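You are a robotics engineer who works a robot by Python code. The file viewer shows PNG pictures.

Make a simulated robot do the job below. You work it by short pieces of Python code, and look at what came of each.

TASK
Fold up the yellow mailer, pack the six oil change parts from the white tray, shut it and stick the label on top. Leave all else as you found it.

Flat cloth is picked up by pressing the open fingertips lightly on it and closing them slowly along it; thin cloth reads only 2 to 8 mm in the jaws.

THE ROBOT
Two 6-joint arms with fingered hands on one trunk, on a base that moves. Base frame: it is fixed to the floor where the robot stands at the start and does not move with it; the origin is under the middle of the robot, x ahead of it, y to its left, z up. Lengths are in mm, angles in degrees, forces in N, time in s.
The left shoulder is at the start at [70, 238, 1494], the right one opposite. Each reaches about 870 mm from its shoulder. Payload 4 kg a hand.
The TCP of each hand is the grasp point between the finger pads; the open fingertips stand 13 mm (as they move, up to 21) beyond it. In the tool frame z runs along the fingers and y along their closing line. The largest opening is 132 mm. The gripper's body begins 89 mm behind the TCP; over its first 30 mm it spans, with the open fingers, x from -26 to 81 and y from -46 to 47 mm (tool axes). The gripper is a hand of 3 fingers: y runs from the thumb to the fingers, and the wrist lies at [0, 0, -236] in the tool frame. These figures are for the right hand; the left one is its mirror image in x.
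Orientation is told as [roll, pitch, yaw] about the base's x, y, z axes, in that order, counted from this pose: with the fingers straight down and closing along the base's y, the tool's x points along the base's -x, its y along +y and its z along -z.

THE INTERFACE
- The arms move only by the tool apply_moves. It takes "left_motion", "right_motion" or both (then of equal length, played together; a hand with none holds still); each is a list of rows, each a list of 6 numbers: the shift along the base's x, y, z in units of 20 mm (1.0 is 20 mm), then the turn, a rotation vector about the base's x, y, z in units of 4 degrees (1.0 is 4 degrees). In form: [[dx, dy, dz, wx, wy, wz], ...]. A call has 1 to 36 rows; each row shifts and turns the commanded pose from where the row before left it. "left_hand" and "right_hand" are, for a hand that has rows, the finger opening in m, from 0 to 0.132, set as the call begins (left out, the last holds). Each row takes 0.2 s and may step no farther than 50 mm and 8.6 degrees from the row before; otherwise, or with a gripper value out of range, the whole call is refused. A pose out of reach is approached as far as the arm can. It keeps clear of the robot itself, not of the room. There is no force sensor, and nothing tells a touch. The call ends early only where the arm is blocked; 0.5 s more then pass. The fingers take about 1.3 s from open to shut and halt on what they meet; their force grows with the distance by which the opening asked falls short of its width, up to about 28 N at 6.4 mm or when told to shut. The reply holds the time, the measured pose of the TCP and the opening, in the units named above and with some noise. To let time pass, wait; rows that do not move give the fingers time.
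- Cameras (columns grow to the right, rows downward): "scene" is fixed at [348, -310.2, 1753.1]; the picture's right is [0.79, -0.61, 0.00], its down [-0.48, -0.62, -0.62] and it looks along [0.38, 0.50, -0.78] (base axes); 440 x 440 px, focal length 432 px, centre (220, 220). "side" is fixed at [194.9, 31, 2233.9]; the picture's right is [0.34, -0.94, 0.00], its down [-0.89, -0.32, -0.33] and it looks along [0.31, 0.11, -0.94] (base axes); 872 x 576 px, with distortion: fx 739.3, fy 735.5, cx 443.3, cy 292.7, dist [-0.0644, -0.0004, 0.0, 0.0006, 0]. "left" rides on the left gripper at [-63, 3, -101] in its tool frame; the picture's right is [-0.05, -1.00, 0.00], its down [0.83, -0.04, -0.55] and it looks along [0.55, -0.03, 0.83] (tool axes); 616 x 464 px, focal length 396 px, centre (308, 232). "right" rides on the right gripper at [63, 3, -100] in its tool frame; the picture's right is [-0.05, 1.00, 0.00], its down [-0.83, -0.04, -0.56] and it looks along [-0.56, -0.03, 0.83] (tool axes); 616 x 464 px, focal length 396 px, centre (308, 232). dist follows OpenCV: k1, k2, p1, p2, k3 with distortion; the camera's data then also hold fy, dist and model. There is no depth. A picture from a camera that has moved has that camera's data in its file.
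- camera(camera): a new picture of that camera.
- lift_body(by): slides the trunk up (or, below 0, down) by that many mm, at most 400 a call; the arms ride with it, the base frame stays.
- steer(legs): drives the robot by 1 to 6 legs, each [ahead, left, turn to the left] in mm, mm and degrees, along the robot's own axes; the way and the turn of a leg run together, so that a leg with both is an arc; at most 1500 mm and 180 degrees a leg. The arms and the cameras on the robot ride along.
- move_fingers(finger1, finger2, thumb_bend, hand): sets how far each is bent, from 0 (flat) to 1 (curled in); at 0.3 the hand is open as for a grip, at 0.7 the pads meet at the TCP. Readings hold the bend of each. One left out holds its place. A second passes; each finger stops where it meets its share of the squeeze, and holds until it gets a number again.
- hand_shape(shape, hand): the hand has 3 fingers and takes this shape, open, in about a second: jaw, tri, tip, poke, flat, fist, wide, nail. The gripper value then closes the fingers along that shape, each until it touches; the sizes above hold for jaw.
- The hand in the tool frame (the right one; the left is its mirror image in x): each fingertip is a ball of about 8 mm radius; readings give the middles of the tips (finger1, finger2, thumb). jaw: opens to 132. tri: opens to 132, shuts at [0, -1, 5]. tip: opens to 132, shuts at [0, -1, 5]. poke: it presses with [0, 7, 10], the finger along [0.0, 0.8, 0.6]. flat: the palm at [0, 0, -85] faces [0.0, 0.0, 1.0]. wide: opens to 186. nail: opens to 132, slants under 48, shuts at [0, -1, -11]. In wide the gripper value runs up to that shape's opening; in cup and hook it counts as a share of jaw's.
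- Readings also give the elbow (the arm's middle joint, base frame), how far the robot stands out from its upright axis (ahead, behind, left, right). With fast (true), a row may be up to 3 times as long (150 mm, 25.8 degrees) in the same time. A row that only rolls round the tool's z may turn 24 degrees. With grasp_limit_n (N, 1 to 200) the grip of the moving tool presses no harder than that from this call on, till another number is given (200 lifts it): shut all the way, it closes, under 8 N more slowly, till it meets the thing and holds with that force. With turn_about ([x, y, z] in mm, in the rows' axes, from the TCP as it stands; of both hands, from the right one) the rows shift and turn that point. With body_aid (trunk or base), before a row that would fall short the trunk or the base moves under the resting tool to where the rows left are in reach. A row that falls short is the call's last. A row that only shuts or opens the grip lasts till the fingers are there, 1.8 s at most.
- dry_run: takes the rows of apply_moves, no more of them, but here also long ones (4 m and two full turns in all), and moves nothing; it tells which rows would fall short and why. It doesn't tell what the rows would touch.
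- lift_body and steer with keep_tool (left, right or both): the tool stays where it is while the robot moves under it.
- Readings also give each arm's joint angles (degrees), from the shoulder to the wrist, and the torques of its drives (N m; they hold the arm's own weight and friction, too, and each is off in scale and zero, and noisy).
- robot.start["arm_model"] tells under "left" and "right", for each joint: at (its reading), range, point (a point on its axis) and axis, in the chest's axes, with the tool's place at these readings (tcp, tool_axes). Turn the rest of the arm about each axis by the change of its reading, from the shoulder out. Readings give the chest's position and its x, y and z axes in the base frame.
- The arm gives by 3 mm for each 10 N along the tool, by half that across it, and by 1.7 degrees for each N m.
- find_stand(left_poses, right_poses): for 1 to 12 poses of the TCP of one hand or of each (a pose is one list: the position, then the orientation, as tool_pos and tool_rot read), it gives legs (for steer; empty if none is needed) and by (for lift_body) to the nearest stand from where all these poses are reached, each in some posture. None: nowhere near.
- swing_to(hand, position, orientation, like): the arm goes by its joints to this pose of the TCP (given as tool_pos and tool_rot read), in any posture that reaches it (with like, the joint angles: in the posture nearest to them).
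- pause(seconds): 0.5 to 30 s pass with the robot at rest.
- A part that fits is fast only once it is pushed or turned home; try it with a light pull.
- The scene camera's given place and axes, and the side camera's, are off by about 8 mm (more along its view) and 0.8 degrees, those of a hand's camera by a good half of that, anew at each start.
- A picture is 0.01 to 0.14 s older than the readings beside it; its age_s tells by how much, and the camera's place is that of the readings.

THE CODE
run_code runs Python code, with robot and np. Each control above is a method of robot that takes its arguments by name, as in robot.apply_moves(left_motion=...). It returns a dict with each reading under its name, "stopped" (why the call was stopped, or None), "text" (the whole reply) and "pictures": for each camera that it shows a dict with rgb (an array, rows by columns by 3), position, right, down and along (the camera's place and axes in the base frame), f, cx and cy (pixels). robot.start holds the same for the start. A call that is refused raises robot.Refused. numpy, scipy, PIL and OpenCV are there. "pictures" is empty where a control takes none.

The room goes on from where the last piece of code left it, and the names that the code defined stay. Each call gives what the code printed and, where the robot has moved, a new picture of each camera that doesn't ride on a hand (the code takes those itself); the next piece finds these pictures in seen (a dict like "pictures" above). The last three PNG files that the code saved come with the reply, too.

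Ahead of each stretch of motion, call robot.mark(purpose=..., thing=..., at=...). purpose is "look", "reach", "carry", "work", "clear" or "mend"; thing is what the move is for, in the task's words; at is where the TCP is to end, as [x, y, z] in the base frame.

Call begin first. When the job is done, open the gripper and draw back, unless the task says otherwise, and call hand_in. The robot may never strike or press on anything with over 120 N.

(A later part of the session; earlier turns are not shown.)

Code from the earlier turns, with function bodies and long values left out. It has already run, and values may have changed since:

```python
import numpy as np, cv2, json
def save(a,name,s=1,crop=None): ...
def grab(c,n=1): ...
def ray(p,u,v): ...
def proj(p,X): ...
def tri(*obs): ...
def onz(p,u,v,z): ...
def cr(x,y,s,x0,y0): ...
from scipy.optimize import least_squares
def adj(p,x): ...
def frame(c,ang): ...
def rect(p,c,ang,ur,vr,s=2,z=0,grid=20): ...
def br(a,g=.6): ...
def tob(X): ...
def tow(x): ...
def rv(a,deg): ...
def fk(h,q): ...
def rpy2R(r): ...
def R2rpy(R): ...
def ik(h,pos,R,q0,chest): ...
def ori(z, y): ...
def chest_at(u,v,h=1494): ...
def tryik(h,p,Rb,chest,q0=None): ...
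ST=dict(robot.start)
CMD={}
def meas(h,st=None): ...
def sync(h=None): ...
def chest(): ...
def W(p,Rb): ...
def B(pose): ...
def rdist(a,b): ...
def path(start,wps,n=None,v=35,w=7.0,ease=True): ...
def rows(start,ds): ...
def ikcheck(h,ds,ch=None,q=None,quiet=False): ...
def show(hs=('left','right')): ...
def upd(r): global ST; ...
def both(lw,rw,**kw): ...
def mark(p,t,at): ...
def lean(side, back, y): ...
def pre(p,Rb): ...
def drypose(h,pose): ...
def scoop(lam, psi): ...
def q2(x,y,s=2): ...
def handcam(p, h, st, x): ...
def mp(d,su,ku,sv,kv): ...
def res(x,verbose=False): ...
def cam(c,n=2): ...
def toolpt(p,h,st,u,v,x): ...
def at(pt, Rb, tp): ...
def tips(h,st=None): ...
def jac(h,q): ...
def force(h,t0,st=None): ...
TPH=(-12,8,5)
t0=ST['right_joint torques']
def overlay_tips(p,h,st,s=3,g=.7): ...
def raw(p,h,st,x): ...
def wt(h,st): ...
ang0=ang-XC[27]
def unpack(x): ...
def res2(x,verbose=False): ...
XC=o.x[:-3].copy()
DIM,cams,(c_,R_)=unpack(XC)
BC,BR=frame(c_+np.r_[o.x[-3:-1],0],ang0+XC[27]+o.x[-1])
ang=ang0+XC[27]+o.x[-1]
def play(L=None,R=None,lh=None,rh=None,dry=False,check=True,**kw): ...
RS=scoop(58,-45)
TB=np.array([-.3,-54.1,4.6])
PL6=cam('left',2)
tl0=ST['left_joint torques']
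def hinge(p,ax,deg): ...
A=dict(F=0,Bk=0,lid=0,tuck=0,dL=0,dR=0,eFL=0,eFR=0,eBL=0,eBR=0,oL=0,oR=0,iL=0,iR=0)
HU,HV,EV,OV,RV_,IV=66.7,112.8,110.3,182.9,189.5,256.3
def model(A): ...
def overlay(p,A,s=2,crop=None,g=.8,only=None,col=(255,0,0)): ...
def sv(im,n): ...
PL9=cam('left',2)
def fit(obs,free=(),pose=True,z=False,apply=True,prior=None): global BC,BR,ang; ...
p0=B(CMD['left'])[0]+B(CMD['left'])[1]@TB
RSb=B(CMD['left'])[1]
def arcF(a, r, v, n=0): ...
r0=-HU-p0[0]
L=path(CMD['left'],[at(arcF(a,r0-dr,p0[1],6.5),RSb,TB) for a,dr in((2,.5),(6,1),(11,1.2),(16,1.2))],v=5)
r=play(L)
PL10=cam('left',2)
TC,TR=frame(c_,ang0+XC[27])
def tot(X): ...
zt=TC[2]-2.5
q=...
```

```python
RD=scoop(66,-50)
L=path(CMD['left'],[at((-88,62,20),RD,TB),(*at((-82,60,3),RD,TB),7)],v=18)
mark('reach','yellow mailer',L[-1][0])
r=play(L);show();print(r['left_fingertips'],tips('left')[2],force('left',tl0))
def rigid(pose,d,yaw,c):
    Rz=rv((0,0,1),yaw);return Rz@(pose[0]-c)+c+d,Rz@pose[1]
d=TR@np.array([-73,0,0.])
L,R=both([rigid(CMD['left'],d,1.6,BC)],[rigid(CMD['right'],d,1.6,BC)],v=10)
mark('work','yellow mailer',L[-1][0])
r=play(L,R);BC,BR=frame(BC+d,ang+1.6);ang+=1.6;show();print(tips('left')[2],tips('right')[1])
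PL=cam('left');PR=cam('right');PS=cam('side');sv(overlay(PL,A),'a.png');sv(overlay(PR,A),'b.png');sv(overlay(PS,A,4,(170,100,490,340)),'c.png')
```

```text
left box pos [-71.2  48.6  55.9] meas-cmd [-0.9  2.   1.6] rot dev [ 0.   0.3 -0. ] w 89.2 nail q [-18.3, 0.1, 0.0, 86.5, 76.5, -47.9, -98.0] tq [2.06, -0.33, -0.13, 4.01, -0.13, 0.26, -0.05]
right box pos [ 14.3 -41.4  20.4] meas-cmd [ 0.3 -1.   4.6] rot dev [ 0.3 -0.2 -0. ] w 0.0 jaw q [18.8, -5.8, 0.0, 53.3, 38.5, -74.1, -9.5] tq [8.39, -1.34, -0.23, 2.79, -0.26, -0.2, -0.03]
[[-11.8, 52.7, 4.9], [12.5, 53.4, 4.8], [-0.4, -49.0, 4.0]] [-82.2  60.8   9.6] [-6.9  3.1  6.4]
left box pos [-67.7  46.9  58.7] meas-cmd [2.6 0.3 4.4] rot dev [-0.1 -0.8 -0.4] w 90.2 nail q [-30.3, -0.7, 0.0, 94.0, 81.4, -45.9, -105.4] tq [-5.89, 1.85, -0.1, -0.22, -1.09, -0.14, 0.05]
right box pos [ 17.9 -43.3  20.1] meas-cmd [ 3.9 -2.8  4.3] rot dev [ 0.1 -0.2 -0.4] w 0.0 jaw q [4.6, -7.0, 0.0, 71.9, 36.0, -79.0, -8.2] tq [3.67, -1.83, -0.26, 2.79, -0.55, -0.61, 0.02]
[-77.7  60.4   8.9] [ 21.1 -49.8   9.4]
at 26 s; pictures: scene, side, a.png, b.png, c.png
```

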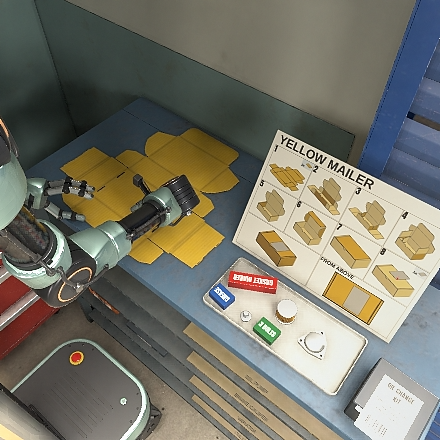

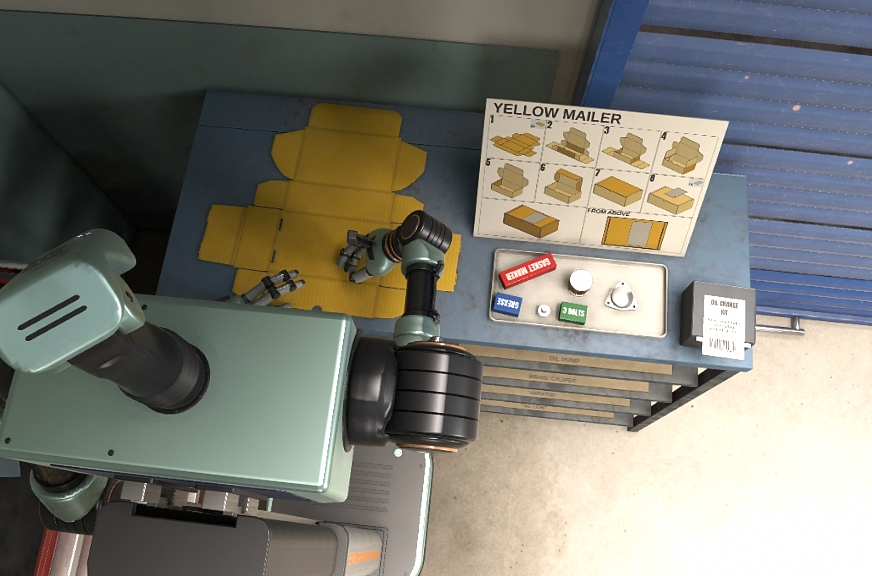

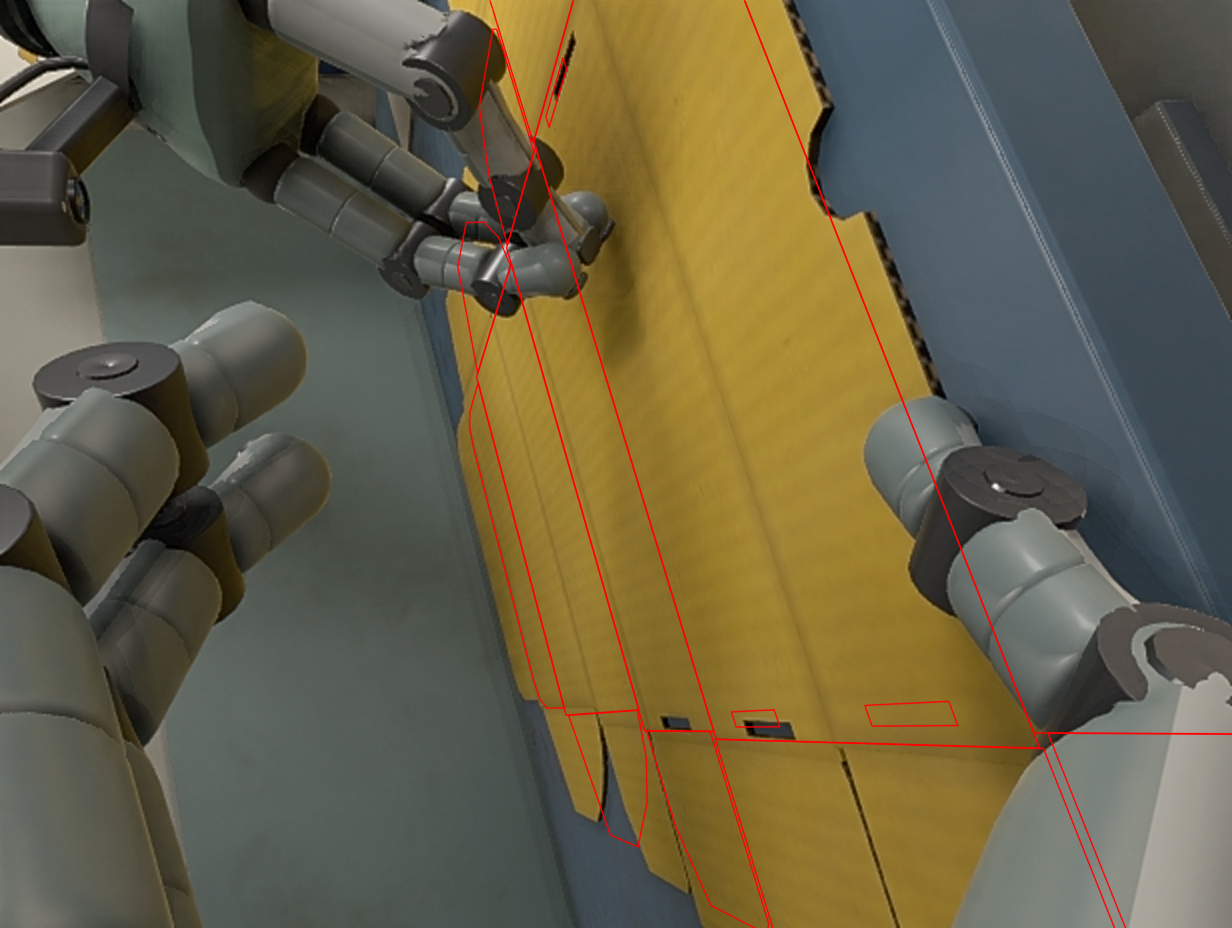

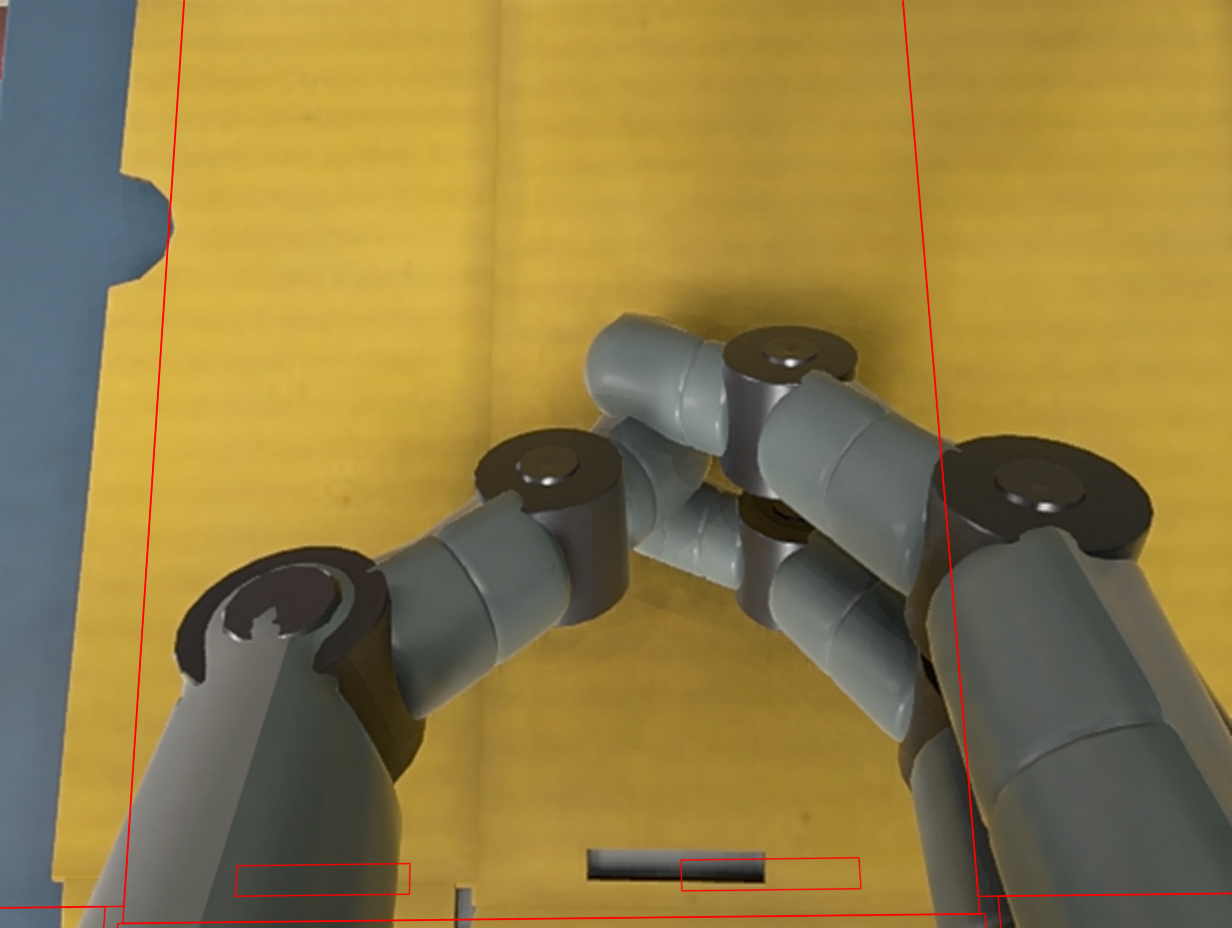

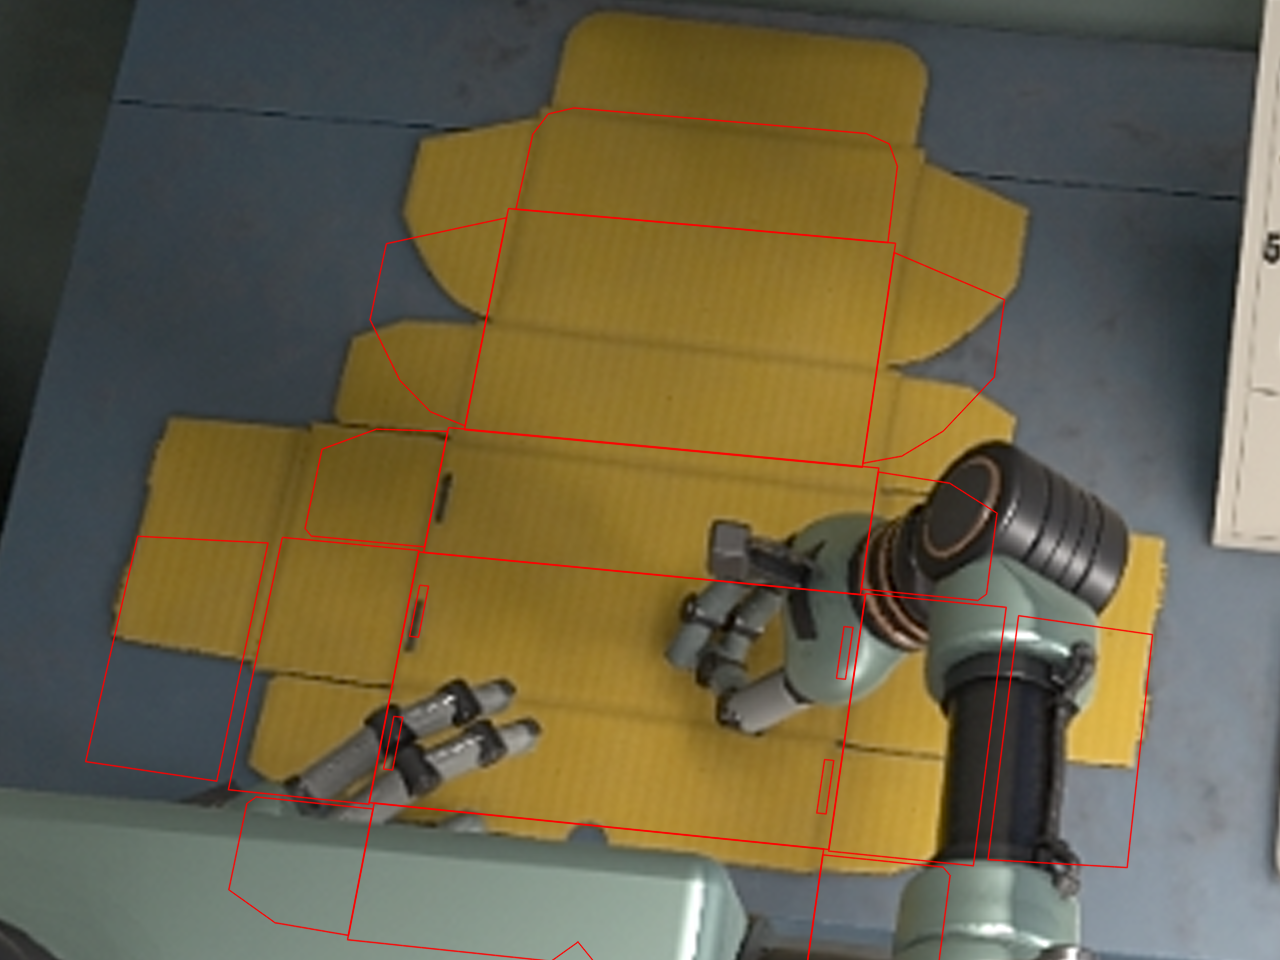

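```python
print('L force',force('left',tl0),'R',force('right',t0))
cs=lambda x,y:cr(x,y,4,170,100)
fit([(PS,'iL',(60.6,256.3),cs(168,418)),(PS,'iL',(-60.6,256.3),cs(114,636)),(PS,'dL',(237.6,162),cs(421,141)),(PS,'dR',(237.6,-162),cs(1029,213)),(PS,'iR',(-60.6,-256.3),cs(1134,767)),(PS,'base',(35.1,106.8),cs(444,497)),(PS,'base',(-35.1,106.8),cs(416,626)),
 (PR,'base',(-35.1,-106.8),q2(676,866)),(PR,'F',(-136.2,11.2),q2(120,172)),(PR,'F',(-136.2,-11.2),q2(108,288)),(PL,'base',(-35.1,106.8),q2(770,730)),(PL,'F',(-136.2,11.2),q2(862,213))])
print(BC,ang,tot(BC));print(tips('left')[2],tips('right'))
RPL=scoop(48,-70);RPR=lean(-12,15,(1,0,0));TPB=np.array([0,1,3.])
Lw=[at(tips('left')[2]+[5,8,22],scoop(62,-52),TB),at((70,205,30),RPL,TB),(*at((80,215,14),RPL,TB),12)]
Rw=[at(tips('right')[2]+[3,-8,18],lean(-40,0,(1,0,0)),TPB),at((70,-205,36),RPR,TPB),(*at((82,-215,20),RPR,TPB),12)]
L,R=both(Lw,Rw,v=35)
play(L,R,dry=True)
for h,ds in(('left',L),('right',R)):
    q,_=ikcheck(h,ds,quiet=True);ikcheck(h,path(ds[-1],[(ds[-1][0]+TR@[-160,0,-10],ds[-1][1])]),q=q)
```

```text
L force [ 4.  -1.2  9.9] R [ 3.9 -2.2  8.5]
iL (60.6, 256.3) [ 0.1 -0.2]; iL (-60.6, 256.3) [-0.8 -0.2]; dL (237.6, 162) [ 0.1 -0.7]; dR (237.6, -162) [-0.  -1.3]; iR (-60.6, -256.3) [-0.1 -0.4]; base (35.1, 106.8) [-0.3 -0. ]; base (-35.1, 106.8) [-0.6 -0.3]; base (-35.1, -106.8) [1.9 0.5]; F (-136.2, 11.2) [-0.2 -2.7]; F (-136.2, -11.2) [-0.5 -1.9]; base (-35.1, 106.8) [-1.2 -3.8]; F (-136.2, 11.2) [ 1.6 -5.4]; 
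shift [59.3  0.2 -1.6 -0. ] {}
[647.9 431.5 882.6] 11.98890211904208 [-8.   1.2  0. ]
[-138.7   56.3    8.9] [[-39.  -33.4  26.4]
 [-36.8 -51.    9.4]
 [-39.3 -44.3  19.8]]
left rows 11 ik err 0.0 margin 9 maxstep 10 end q [ 25.  13.   0.  46.  63. -72. -99.] []
right rows 11 ik err 0.0 margin 2 maxstep 5 end q [ 12.   1.   0.  73.  13. -70.   1.] []
every row is in reach

left rows 6 ik err 0.0 margin 23 maxstep 10 end q [ -9.  20.   0.  84.  70. -69. -90.] []
right rows 6 ik err 0.0 margin 10 maxstep 7 end q [-17.   1.   0. 101.  13. -69.   1.] []
at 26 s; pictures: scene, side
```

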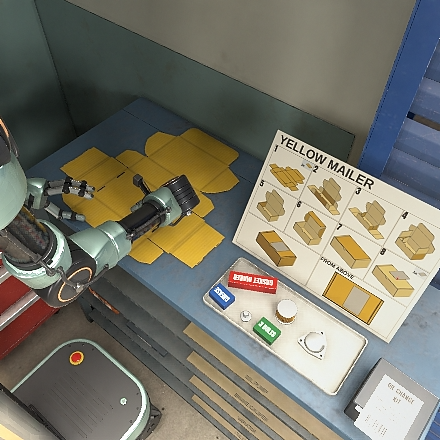

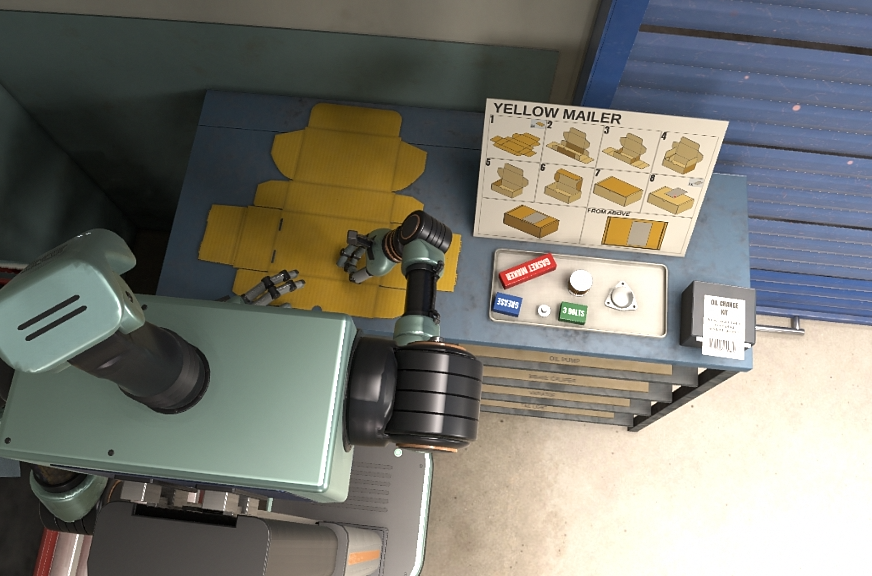

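```python
mark('reach','yellow mailer',L[-1][0])
r=play(L,R);show();print(tips('left')[2],tips('right'),r['left_fingertips'])
tl0=ST['left_joint torques'];t0=ST['right_joint torques']
PL=cam('left');PR=cam('right');sv(overlay(PL,A),'a.png');sv(overlay(PR,A),'b.png')
```

```text
left box pos [ 90.  185.4  55.8] meas-cmd [-1.5  1.1 -1.5] rot dev [-0.4 -0.1  0.2] w 93.0 nail q [23.4, 13.6, 0.0, 48.1, 64.0, -72.3, -98.0] tq [11.03, 2.9, -0.14, 5.98, 0.52, -0.12, 0.03]
right box pos [  82.  -216.3   23.3] meas-cmd [ 1.7 -0.8  0.7] rot dev [ 0.2  0.1 -0.2] w 0.0 jaw q [11.7, 1.5, 0.0, 73.7, 13.4, -70.4, 0.9] tq [9.91, 0.52, -0.16, 5.73, -0.02, 0.34, -0.01]
[ 78.3 216.   11.1] [[  84.5 -203.7   23.7]
 [  85.8 -227.6   18.2]
 [  83.  -216.4   23.1]] [[-11.8, 52.7, 4.9], [12.5, 53.4, 4.8], [-0.4, -55.2, 5.2]]
at 29 s; pictures: scene, side, a.png, b.png
```

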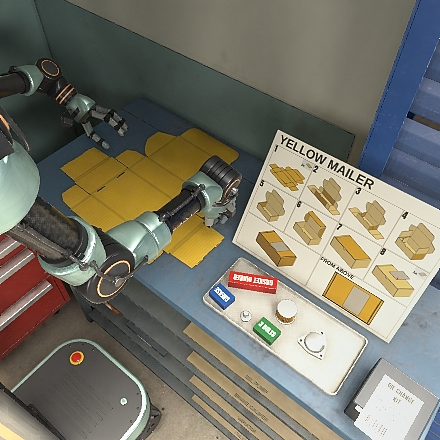

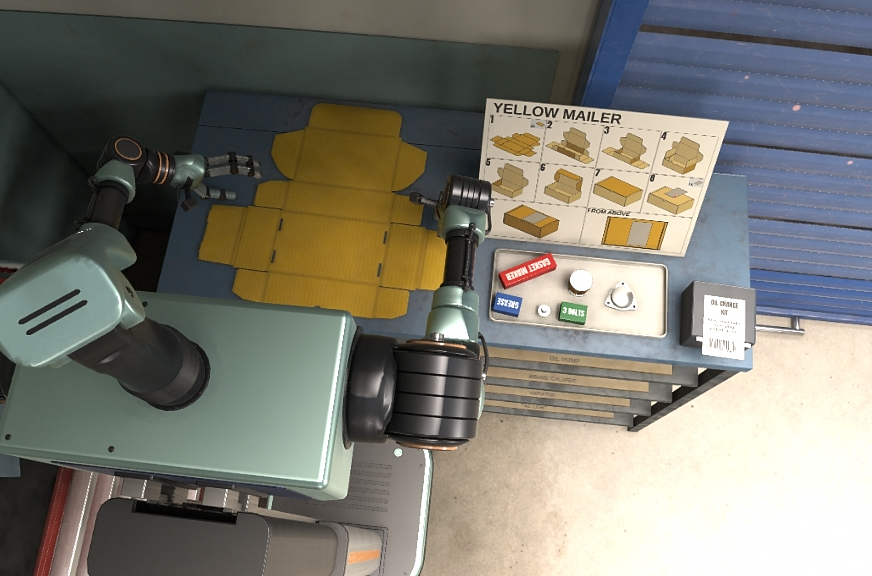

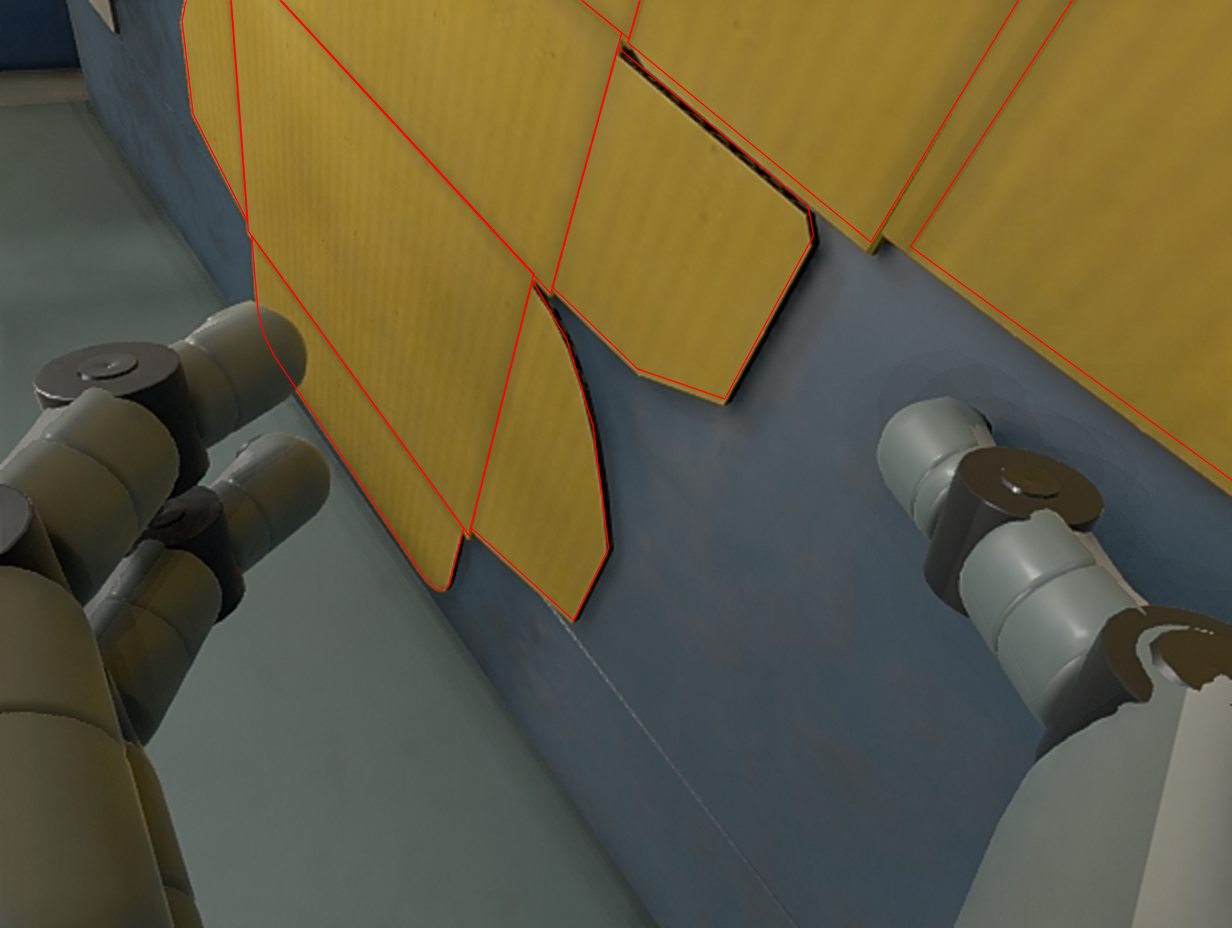

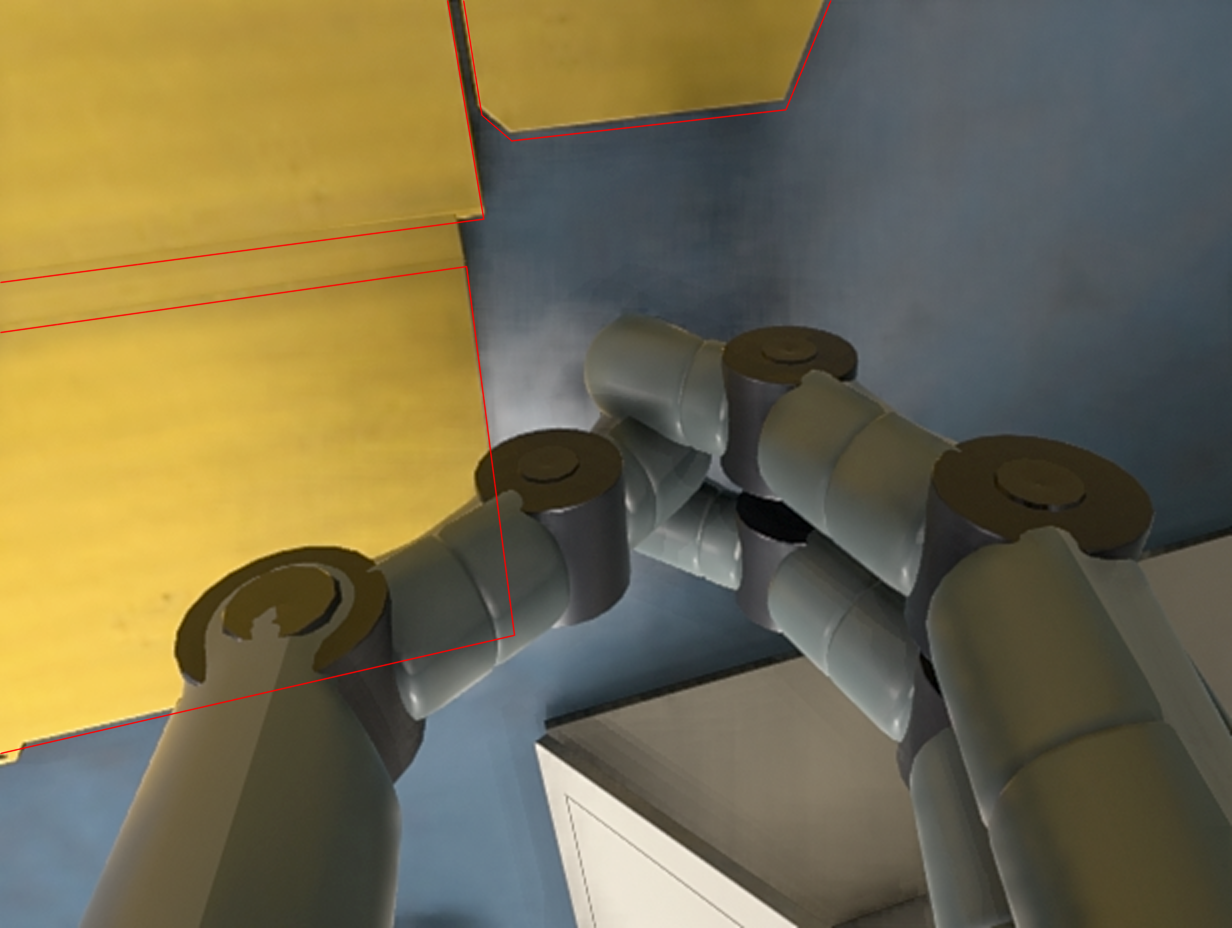

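```python
def att(pt,Rw,tp): # pose with tool point tp at table-frame point pt, world rotation Rw
    return TR@np.array(pt,float)+TC-Rw@np.array(tp,float),Rw
Rl,Rr=CMD['left'][1],CMD['right'][1]
Lw=[(*at((76,215,7.5),RPL,TB),4),(*at((68,215,7.5),RPL,TB),6),att((-83,215,7.5),Rl,TB)]
Rw=[(*at((76,-215,8.5),RPR,TPB),7),(*at((64,-215,8.5),RPR,TPB),8),att((-90,-215,8.5),Rr,TPB)]
L,R=both(Lw[:2],Rw[:2]);L2=path(L[-1],Lw[2:],n=13);R2=path(R[-1],Rw[2:],n=13)
mark('work','yellow mailer',L2[-1][0])
r=play(L+L2,R+R2);ang=ang0+XC[27];BC,BR=frame(TR@[-152,1,0]+TC,ang);show();print(tips('left')[2],tips('right'),r['left_fingertips'],force('left',tl0),force('right',t0))
PL=cam('left');PR=cam('right');PS=cam('side');sv(overlay(PL,A),'a.png');sv(overlay(PR,A),'b.png');sv(overlay(PS,A,4,(170,130,490,370)),'c.png')
```

```text
left box pos [ 79.4 183.5  49.1] meas-cmd [-0.3  0.5 -1.7] rot dev [-0.1 -0.  -0.3] w 90.1 nail q [-9.3, 20.4, 0.0, 85.2, 70.9, -69.3, -90.2] tq [2.89, 4.53, -0.13, 4.95, 0.2, -0.19, 0.05]
right box pos [  62.2 -216.6   13.4] meas-cmd [ 1.9 -0.1  2.3] rot dev [ 0.1 -0.  -0.2] w 0.0 jaw q [-16.3, 1.5, 0.0, 100.9, 13.3, -69.5, 1.5] tq [3.0, 0.94, -0.17, 4.79, -0.07, 0.01, 0.0]
[ 68.  214.8   6.3] [[  63.3 -204.1   13.3]
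 [  64.5 -227.6    8.7]
 [  64.9 -216.8   13.1]] [[-11.8, 52.7, 4.9], [12.5, 53.4, 4.8], [-1.1, -54.1, 3.8]] [ 4.7 -1.1  3.8] [ 3.7 -0.1  4.1]
at 34 s; pictures: scene, side, a.png, b.png, c.png
```

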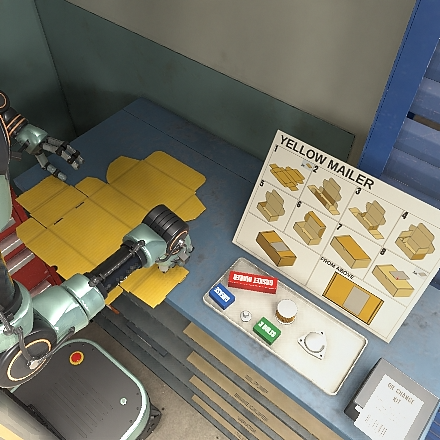

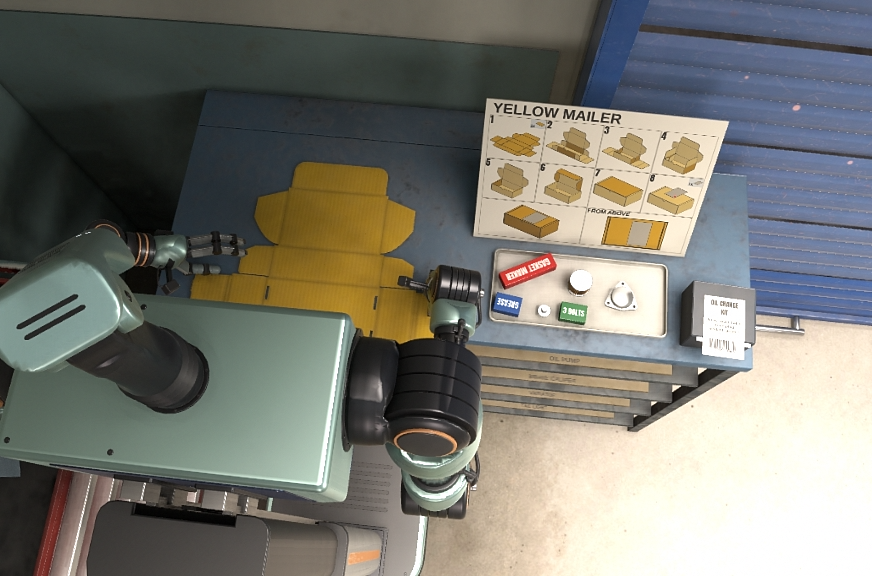

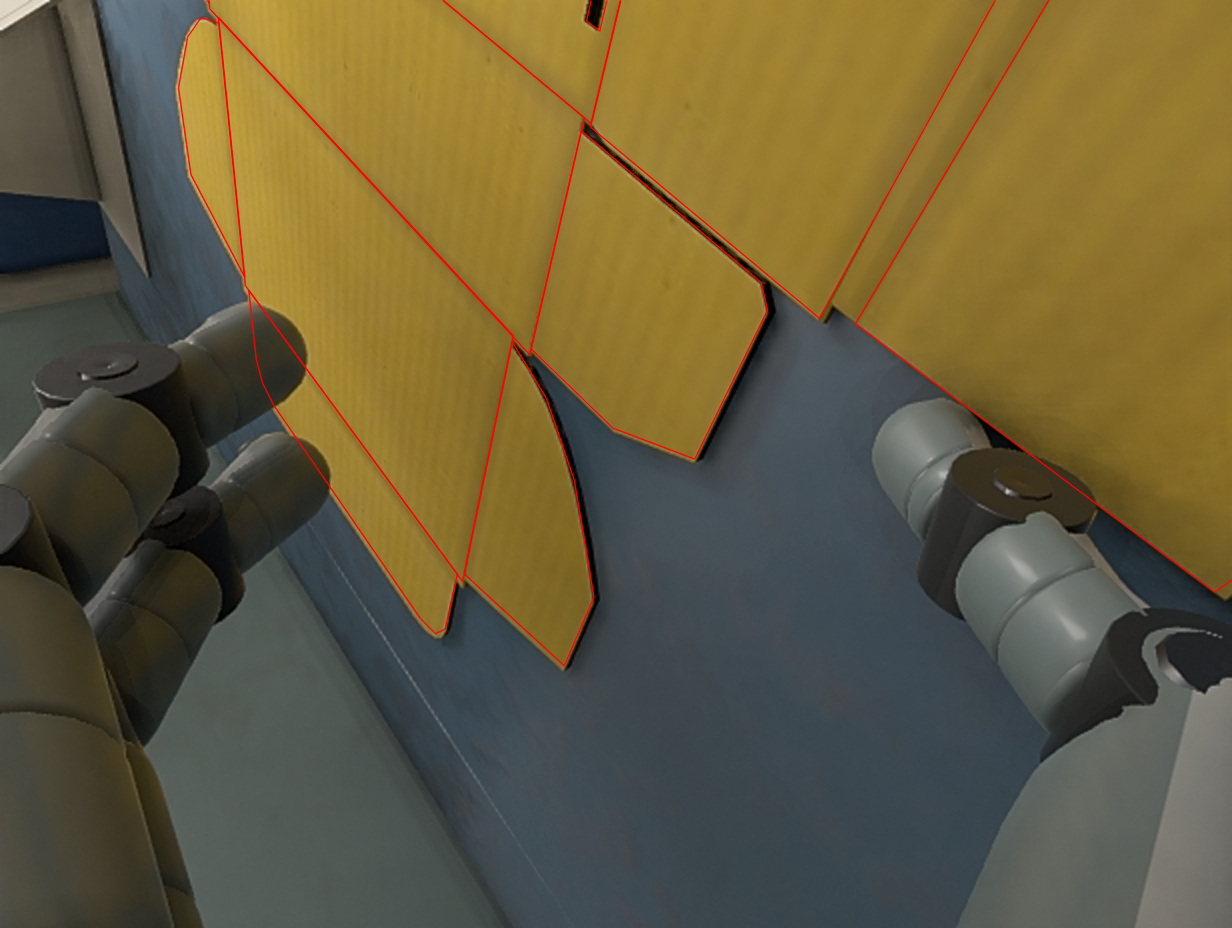

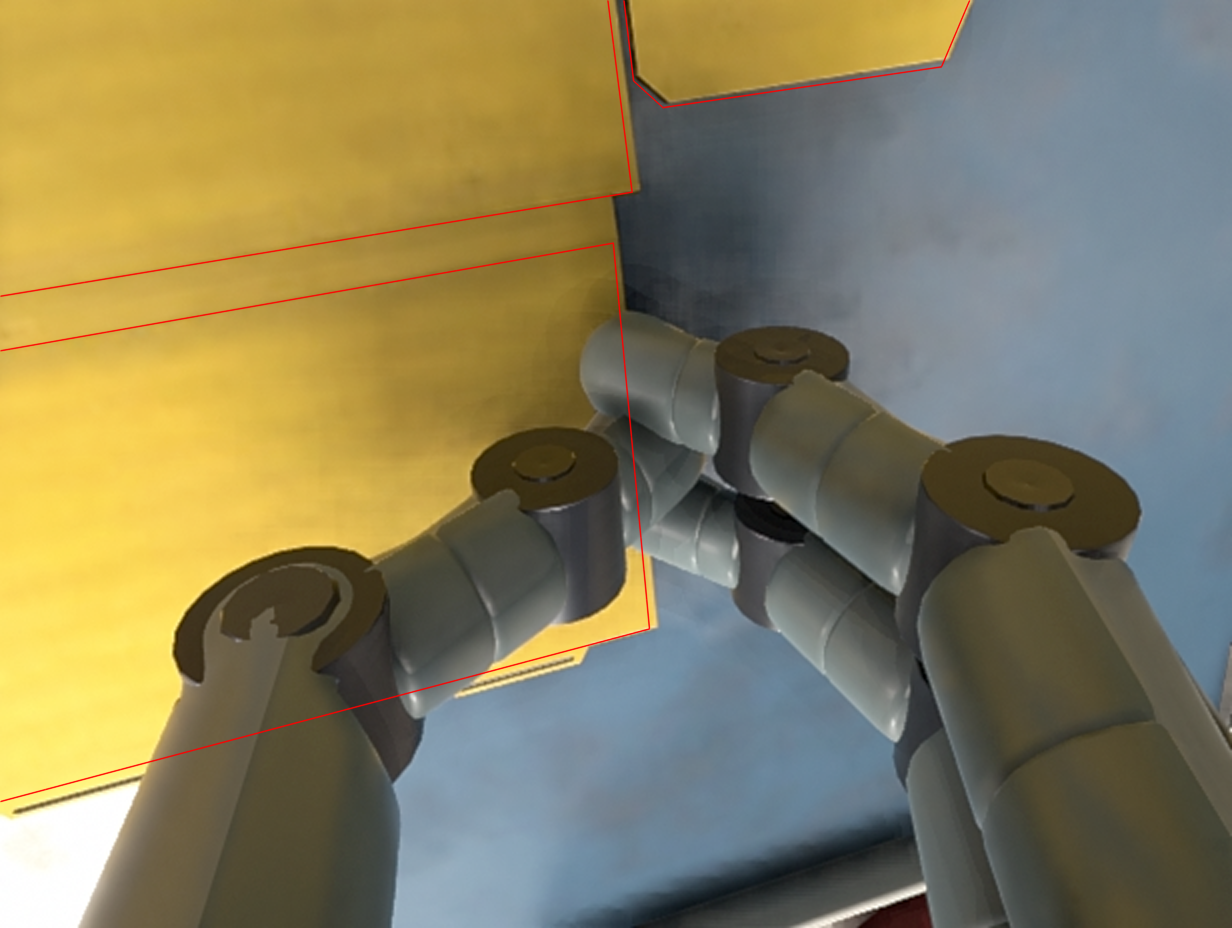

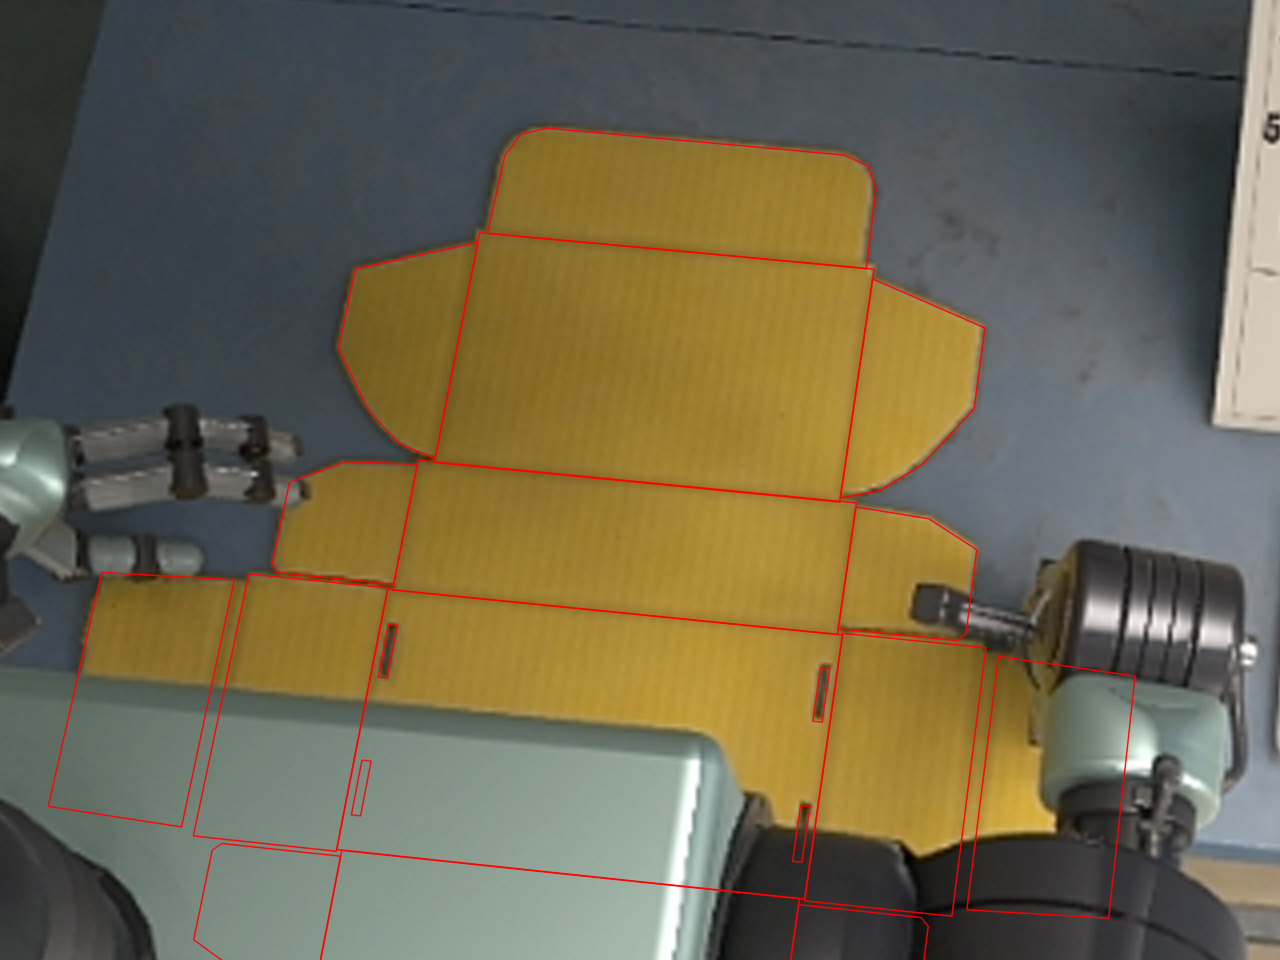

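```python
def sidelean(lam,yaw,beta=0,s=-1):
    # y horizontal at azimuth yaw; wrist leans lam to the right of y (s=-1) or left (s=+1); beta pitches about the horizontal normal (thumb down)
    R=ori((0,-s*np.sin(np.radians(lam)),-np.cos(np.radians(lam))),(1,0,0))
    return rv((0,0,1),yaw)@rv((0,-1,0),beta)@R
RSS=sidelean(46,-25,6.5)
TT=np.array([0,-39,4.5]);TF=np.array([-12,38,5.5])
print('thumb-finger',RSS@(TT-TF))
F2=np.array([22,-62,9.5])
RIN=scoop(84,-78)
Lw=[at((80,213,20),scoop(55,-72),TB),at((106,196,14),RIN,TB)]
Rw=[at((62,-205,40),RPR,TPB),at(F2+[0,0,12],RSS,TF)]
L,R=both(Lw,Rw,v=25)
mark('reach','yellow mailer back wall',L[-1][0])
r=play(L+[L[-1]]*1,R,rh=60);show();print(tips('left')[2],tips('right'),r['right_fingertips'],r['left_fingertips'])
tl0=ST['left_joint torques'];t0=ST['right_joint torques']
PL=cam('left');PR=cam('right');sv(overlay(PL,A),'a.png');sv(overlay(PR,A),'b.png')
```

```text
thumb-finger [-67.1  39.7   0.6]
left rows 11 ik err 2.7 margin 9 maxstep 16 end q [  26.   19.    0.   11.   99.  -96. -141.] [(9, 3), (10, 3)]
right rows 11 ik err 15.8 margin 0 maxstep 7 end q [-29.  -9.   0.  98.  45. -56.  -6.] [(7, 6), (8, 12), (9, 16), (10, 16)]
right hand would fall short: row 8, 9, 10 (row 8: the arm would meet the robot's body; short by 20.0 mm and 4.0 degrees; no clear posture reaches the last pose from here; it does with the base 71.0 mm ahead and 71.0 to the left; it does with the tool turned by [1.0, 10.0, 11.0] degrees about the base axes; with body_aid the robot looks for a place from which the rows are in reach)

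Traceback (most recent call last):
  File "code32", line 15, in <module>
    r=play(L+[L[-1]]*1,R,rh=60);show();print(tips('left')[2],tips('right'),r['right_fingertips'],r['left_fingertips'])
  File "code22", line 17, in play
    if not ok: raise RuntimeError('out of reach, not moved')
               ^^^^^^^^^^^^^^^^^^^^^^^^^^^^^^^^^^^^^^^^^^^^^
RuntimeError: out of reach, not moved
at 34 s; pictures: scene, side
```

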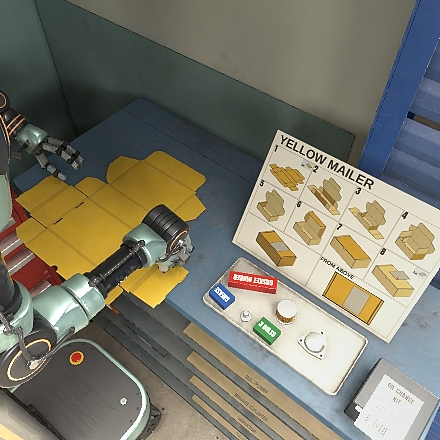

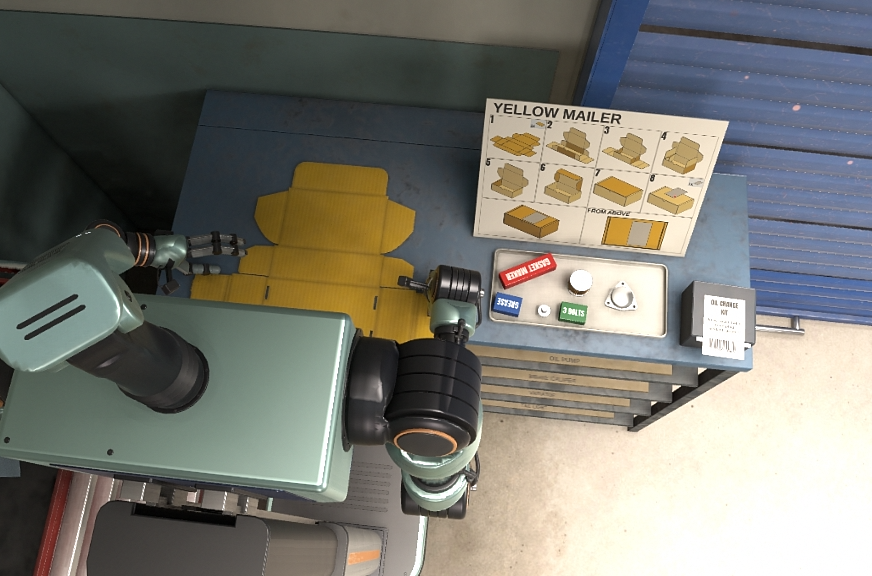

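```python
RSS=sidelean(52,-22,7.5);F2=np.array([22,-68,9.5]);print(RSS@(TT-TF))
def seesaw(pose,a): 
    c=tow((-17,0,-2.2));Rx=rv(BR@[0,-1,0],a);return Rx@(pose[0]-c)+c,Rx@pose[1]
RIN=scoop(84,-84)
def rollB(a,psi=-95,lam=84): return rv((0,-1,0),a)@scoop(lam,psi)
KP=[('left',at((110,196,14),RIN,TB)),('left',at((118,100,13),RIN,TB)),('left',at((108,100,40),rollB(15,-88),TB)),('left',at((58,100,57),rollB(45),TB)),
('right',at(F2,RSS,TF)),('right',seesaw(at(F2,RSS,TF),14)),
('left',at((-122,80,-14),scoop(75,-55),TB)),('left',at((-55,70,52),scoop(62,-50),TB)),('left',at((-50,200,-14),scoop(75,-70),TB)),('left',W((0,108,25),scoop(15,-90))),('left',W((0,60,120),scoop(35,-90))),
('right',at((15,-50,10),lean(-45,0,(1,0,0)),TPH))]
Q0=[None]*len(KP)
for U,V_,dH in((-322,-21,0),(-380,-21,-60),(-410,-15,-90),(-430,-15,-120),(-450,-15,-140)):
    ch=chest_at(U,V_,1494+dH);out=[]
    for i,(h,ps) in enumerate(KP):
        q,e,m=ik(h,ps[0],ps[1],Q0[i] if Q0[i] is not None else ([0,15,0,70,70,-70,-100] if h=='left' else [0,0,0,80,40,-70,0]),ch);Q0[i]=q
        out.append('%d/%d'%(round(e),round(m)))
    print(U,V_,dH,out)
print(np.array(Q0).round())
```

```text
[-69.5  35.2  -0.1]
-322 -21 0 ['11/9', '0/18', '0/21', '0/8', '0/2', '0/2', '0/16', '0/9', '0/33', '1/0', '0/4', '0/2']
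-380 -21 -60 ['3/9', '0/21', '0/22', '0/20', '0/0', '0/1', '0/18', '0/9', '0/37', '2/0', '0/4', '0/1']
-410 -15 -90 ['1/9', '0/20', '0/21', '0/23', '0/1', '0/1', '0/17', '0/7', '0/38', '5/0', '0/3', '0/2']
-430 -15 -120 ['0/15', '0/20', '0/22', '0/23', '0/1', '0/1', '0/19', '0/6', '0/41', '6/0', '2/0', '0/2']
-450 -15 -140 ['0/15', '0/20', '0/21', '0/22', '0/1', '0/0', '0/19', '0/6', '0/42', '5/0', '8/0', '0/2']
[[  41.   19.    0.   19.   94. -100. -119.]
 [  32.   11.    0.   39.   93.  -91. -109.]
 [  25.   12.    0.   53.   95.  -93. -116.]
 [  11.   15.    0.   76.   97.  -93. -139.]
 [ -12.   -9.    0.  108.   39.  -75.   12.]
 [ -18.   -9.    0.  109.   46.  -62.   -5.]
 [ -37.   10.    0.  114.   90.  -49.  -95.]
 [ -25.   -3.    0.  128.   47.  -65.  -58.]
 [ -15.   32.    0.   91.  112.  -67.  -99.]
 [   9.   -9.    0.  103.    7. -111.  -86.]
 [  12.   -5.    0.  110.   35. -115.  -71.]
 [   8.   -7.    0.   93.   38.  -98.    7.]]
at 34 s; pictures: none, as the robot has not moved
```

```python
RIN=scoop(83,-72)
Lw=[at((80,213,20),scoop(55,-71),TB),at((98,194,14),RIN,TB)]
Rw=[at((62,-205,40),RPR,TPB),at(F2+[0,0,12],RSS,TF)]
L,R=both(Lw,Rw,v=25)
mark('reach','yellow mailer back wall',L[-1][0])
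r=play(L+[L[-1]]*1,R,rh=60);show();print(tips('left')[2],tips('right'),r['right_fingertips'],r['left_fingertips'])
tl0=ST['left_joint torques'];t0=ST['right_joint torques']
PL=cam('left');PR=cam('right');sv(overlay(PL,A),'a.png');sv(overlay(PR,A),'b.png')
```

```text
left box pos [100.1 193.4  68.7] meas-cmd [1.2 1.2 0.5] rot dev [ 0.1 -0.4 -0.1] w 90.1 nail q [8.3, 19.7, 0.0, 39.2, 108.7, -87.3, -129.6] tq [3.02, 1.98, -0.17, 1.53, 0.71, -0.71, -0.03]
right box pos [-11.4 -52.4  31.3] meas-cmd [ 2.  -2.   2.1] rot dev [-0.1 -0.1 -0.3] w 59.1 jaw q [-29.8, -7.7, 0.0, 98.0, 51.3, -55.2, -11.9] tq [0.27, -1.71, 0.0, 4.68, 0.47, 0.02, 0.0]
[ 98.5 195.8  14.6] [[ 25.5 -54.5  42.7]
 [ 23.9 -69.8  23.4]
 [-45.8 -34.9  24.2]] [[12.6, 36.1, 5.4], [-12.0, 37.9, 5.9], [0.4, -39.1, 3.7]] [[-11.8, 52.7, 4.9], [12.5, 53.4, 4.8], [-1.1, -54.1, 3.8]]
at 36 s; pictures: scene, side, a.png, b.png
```

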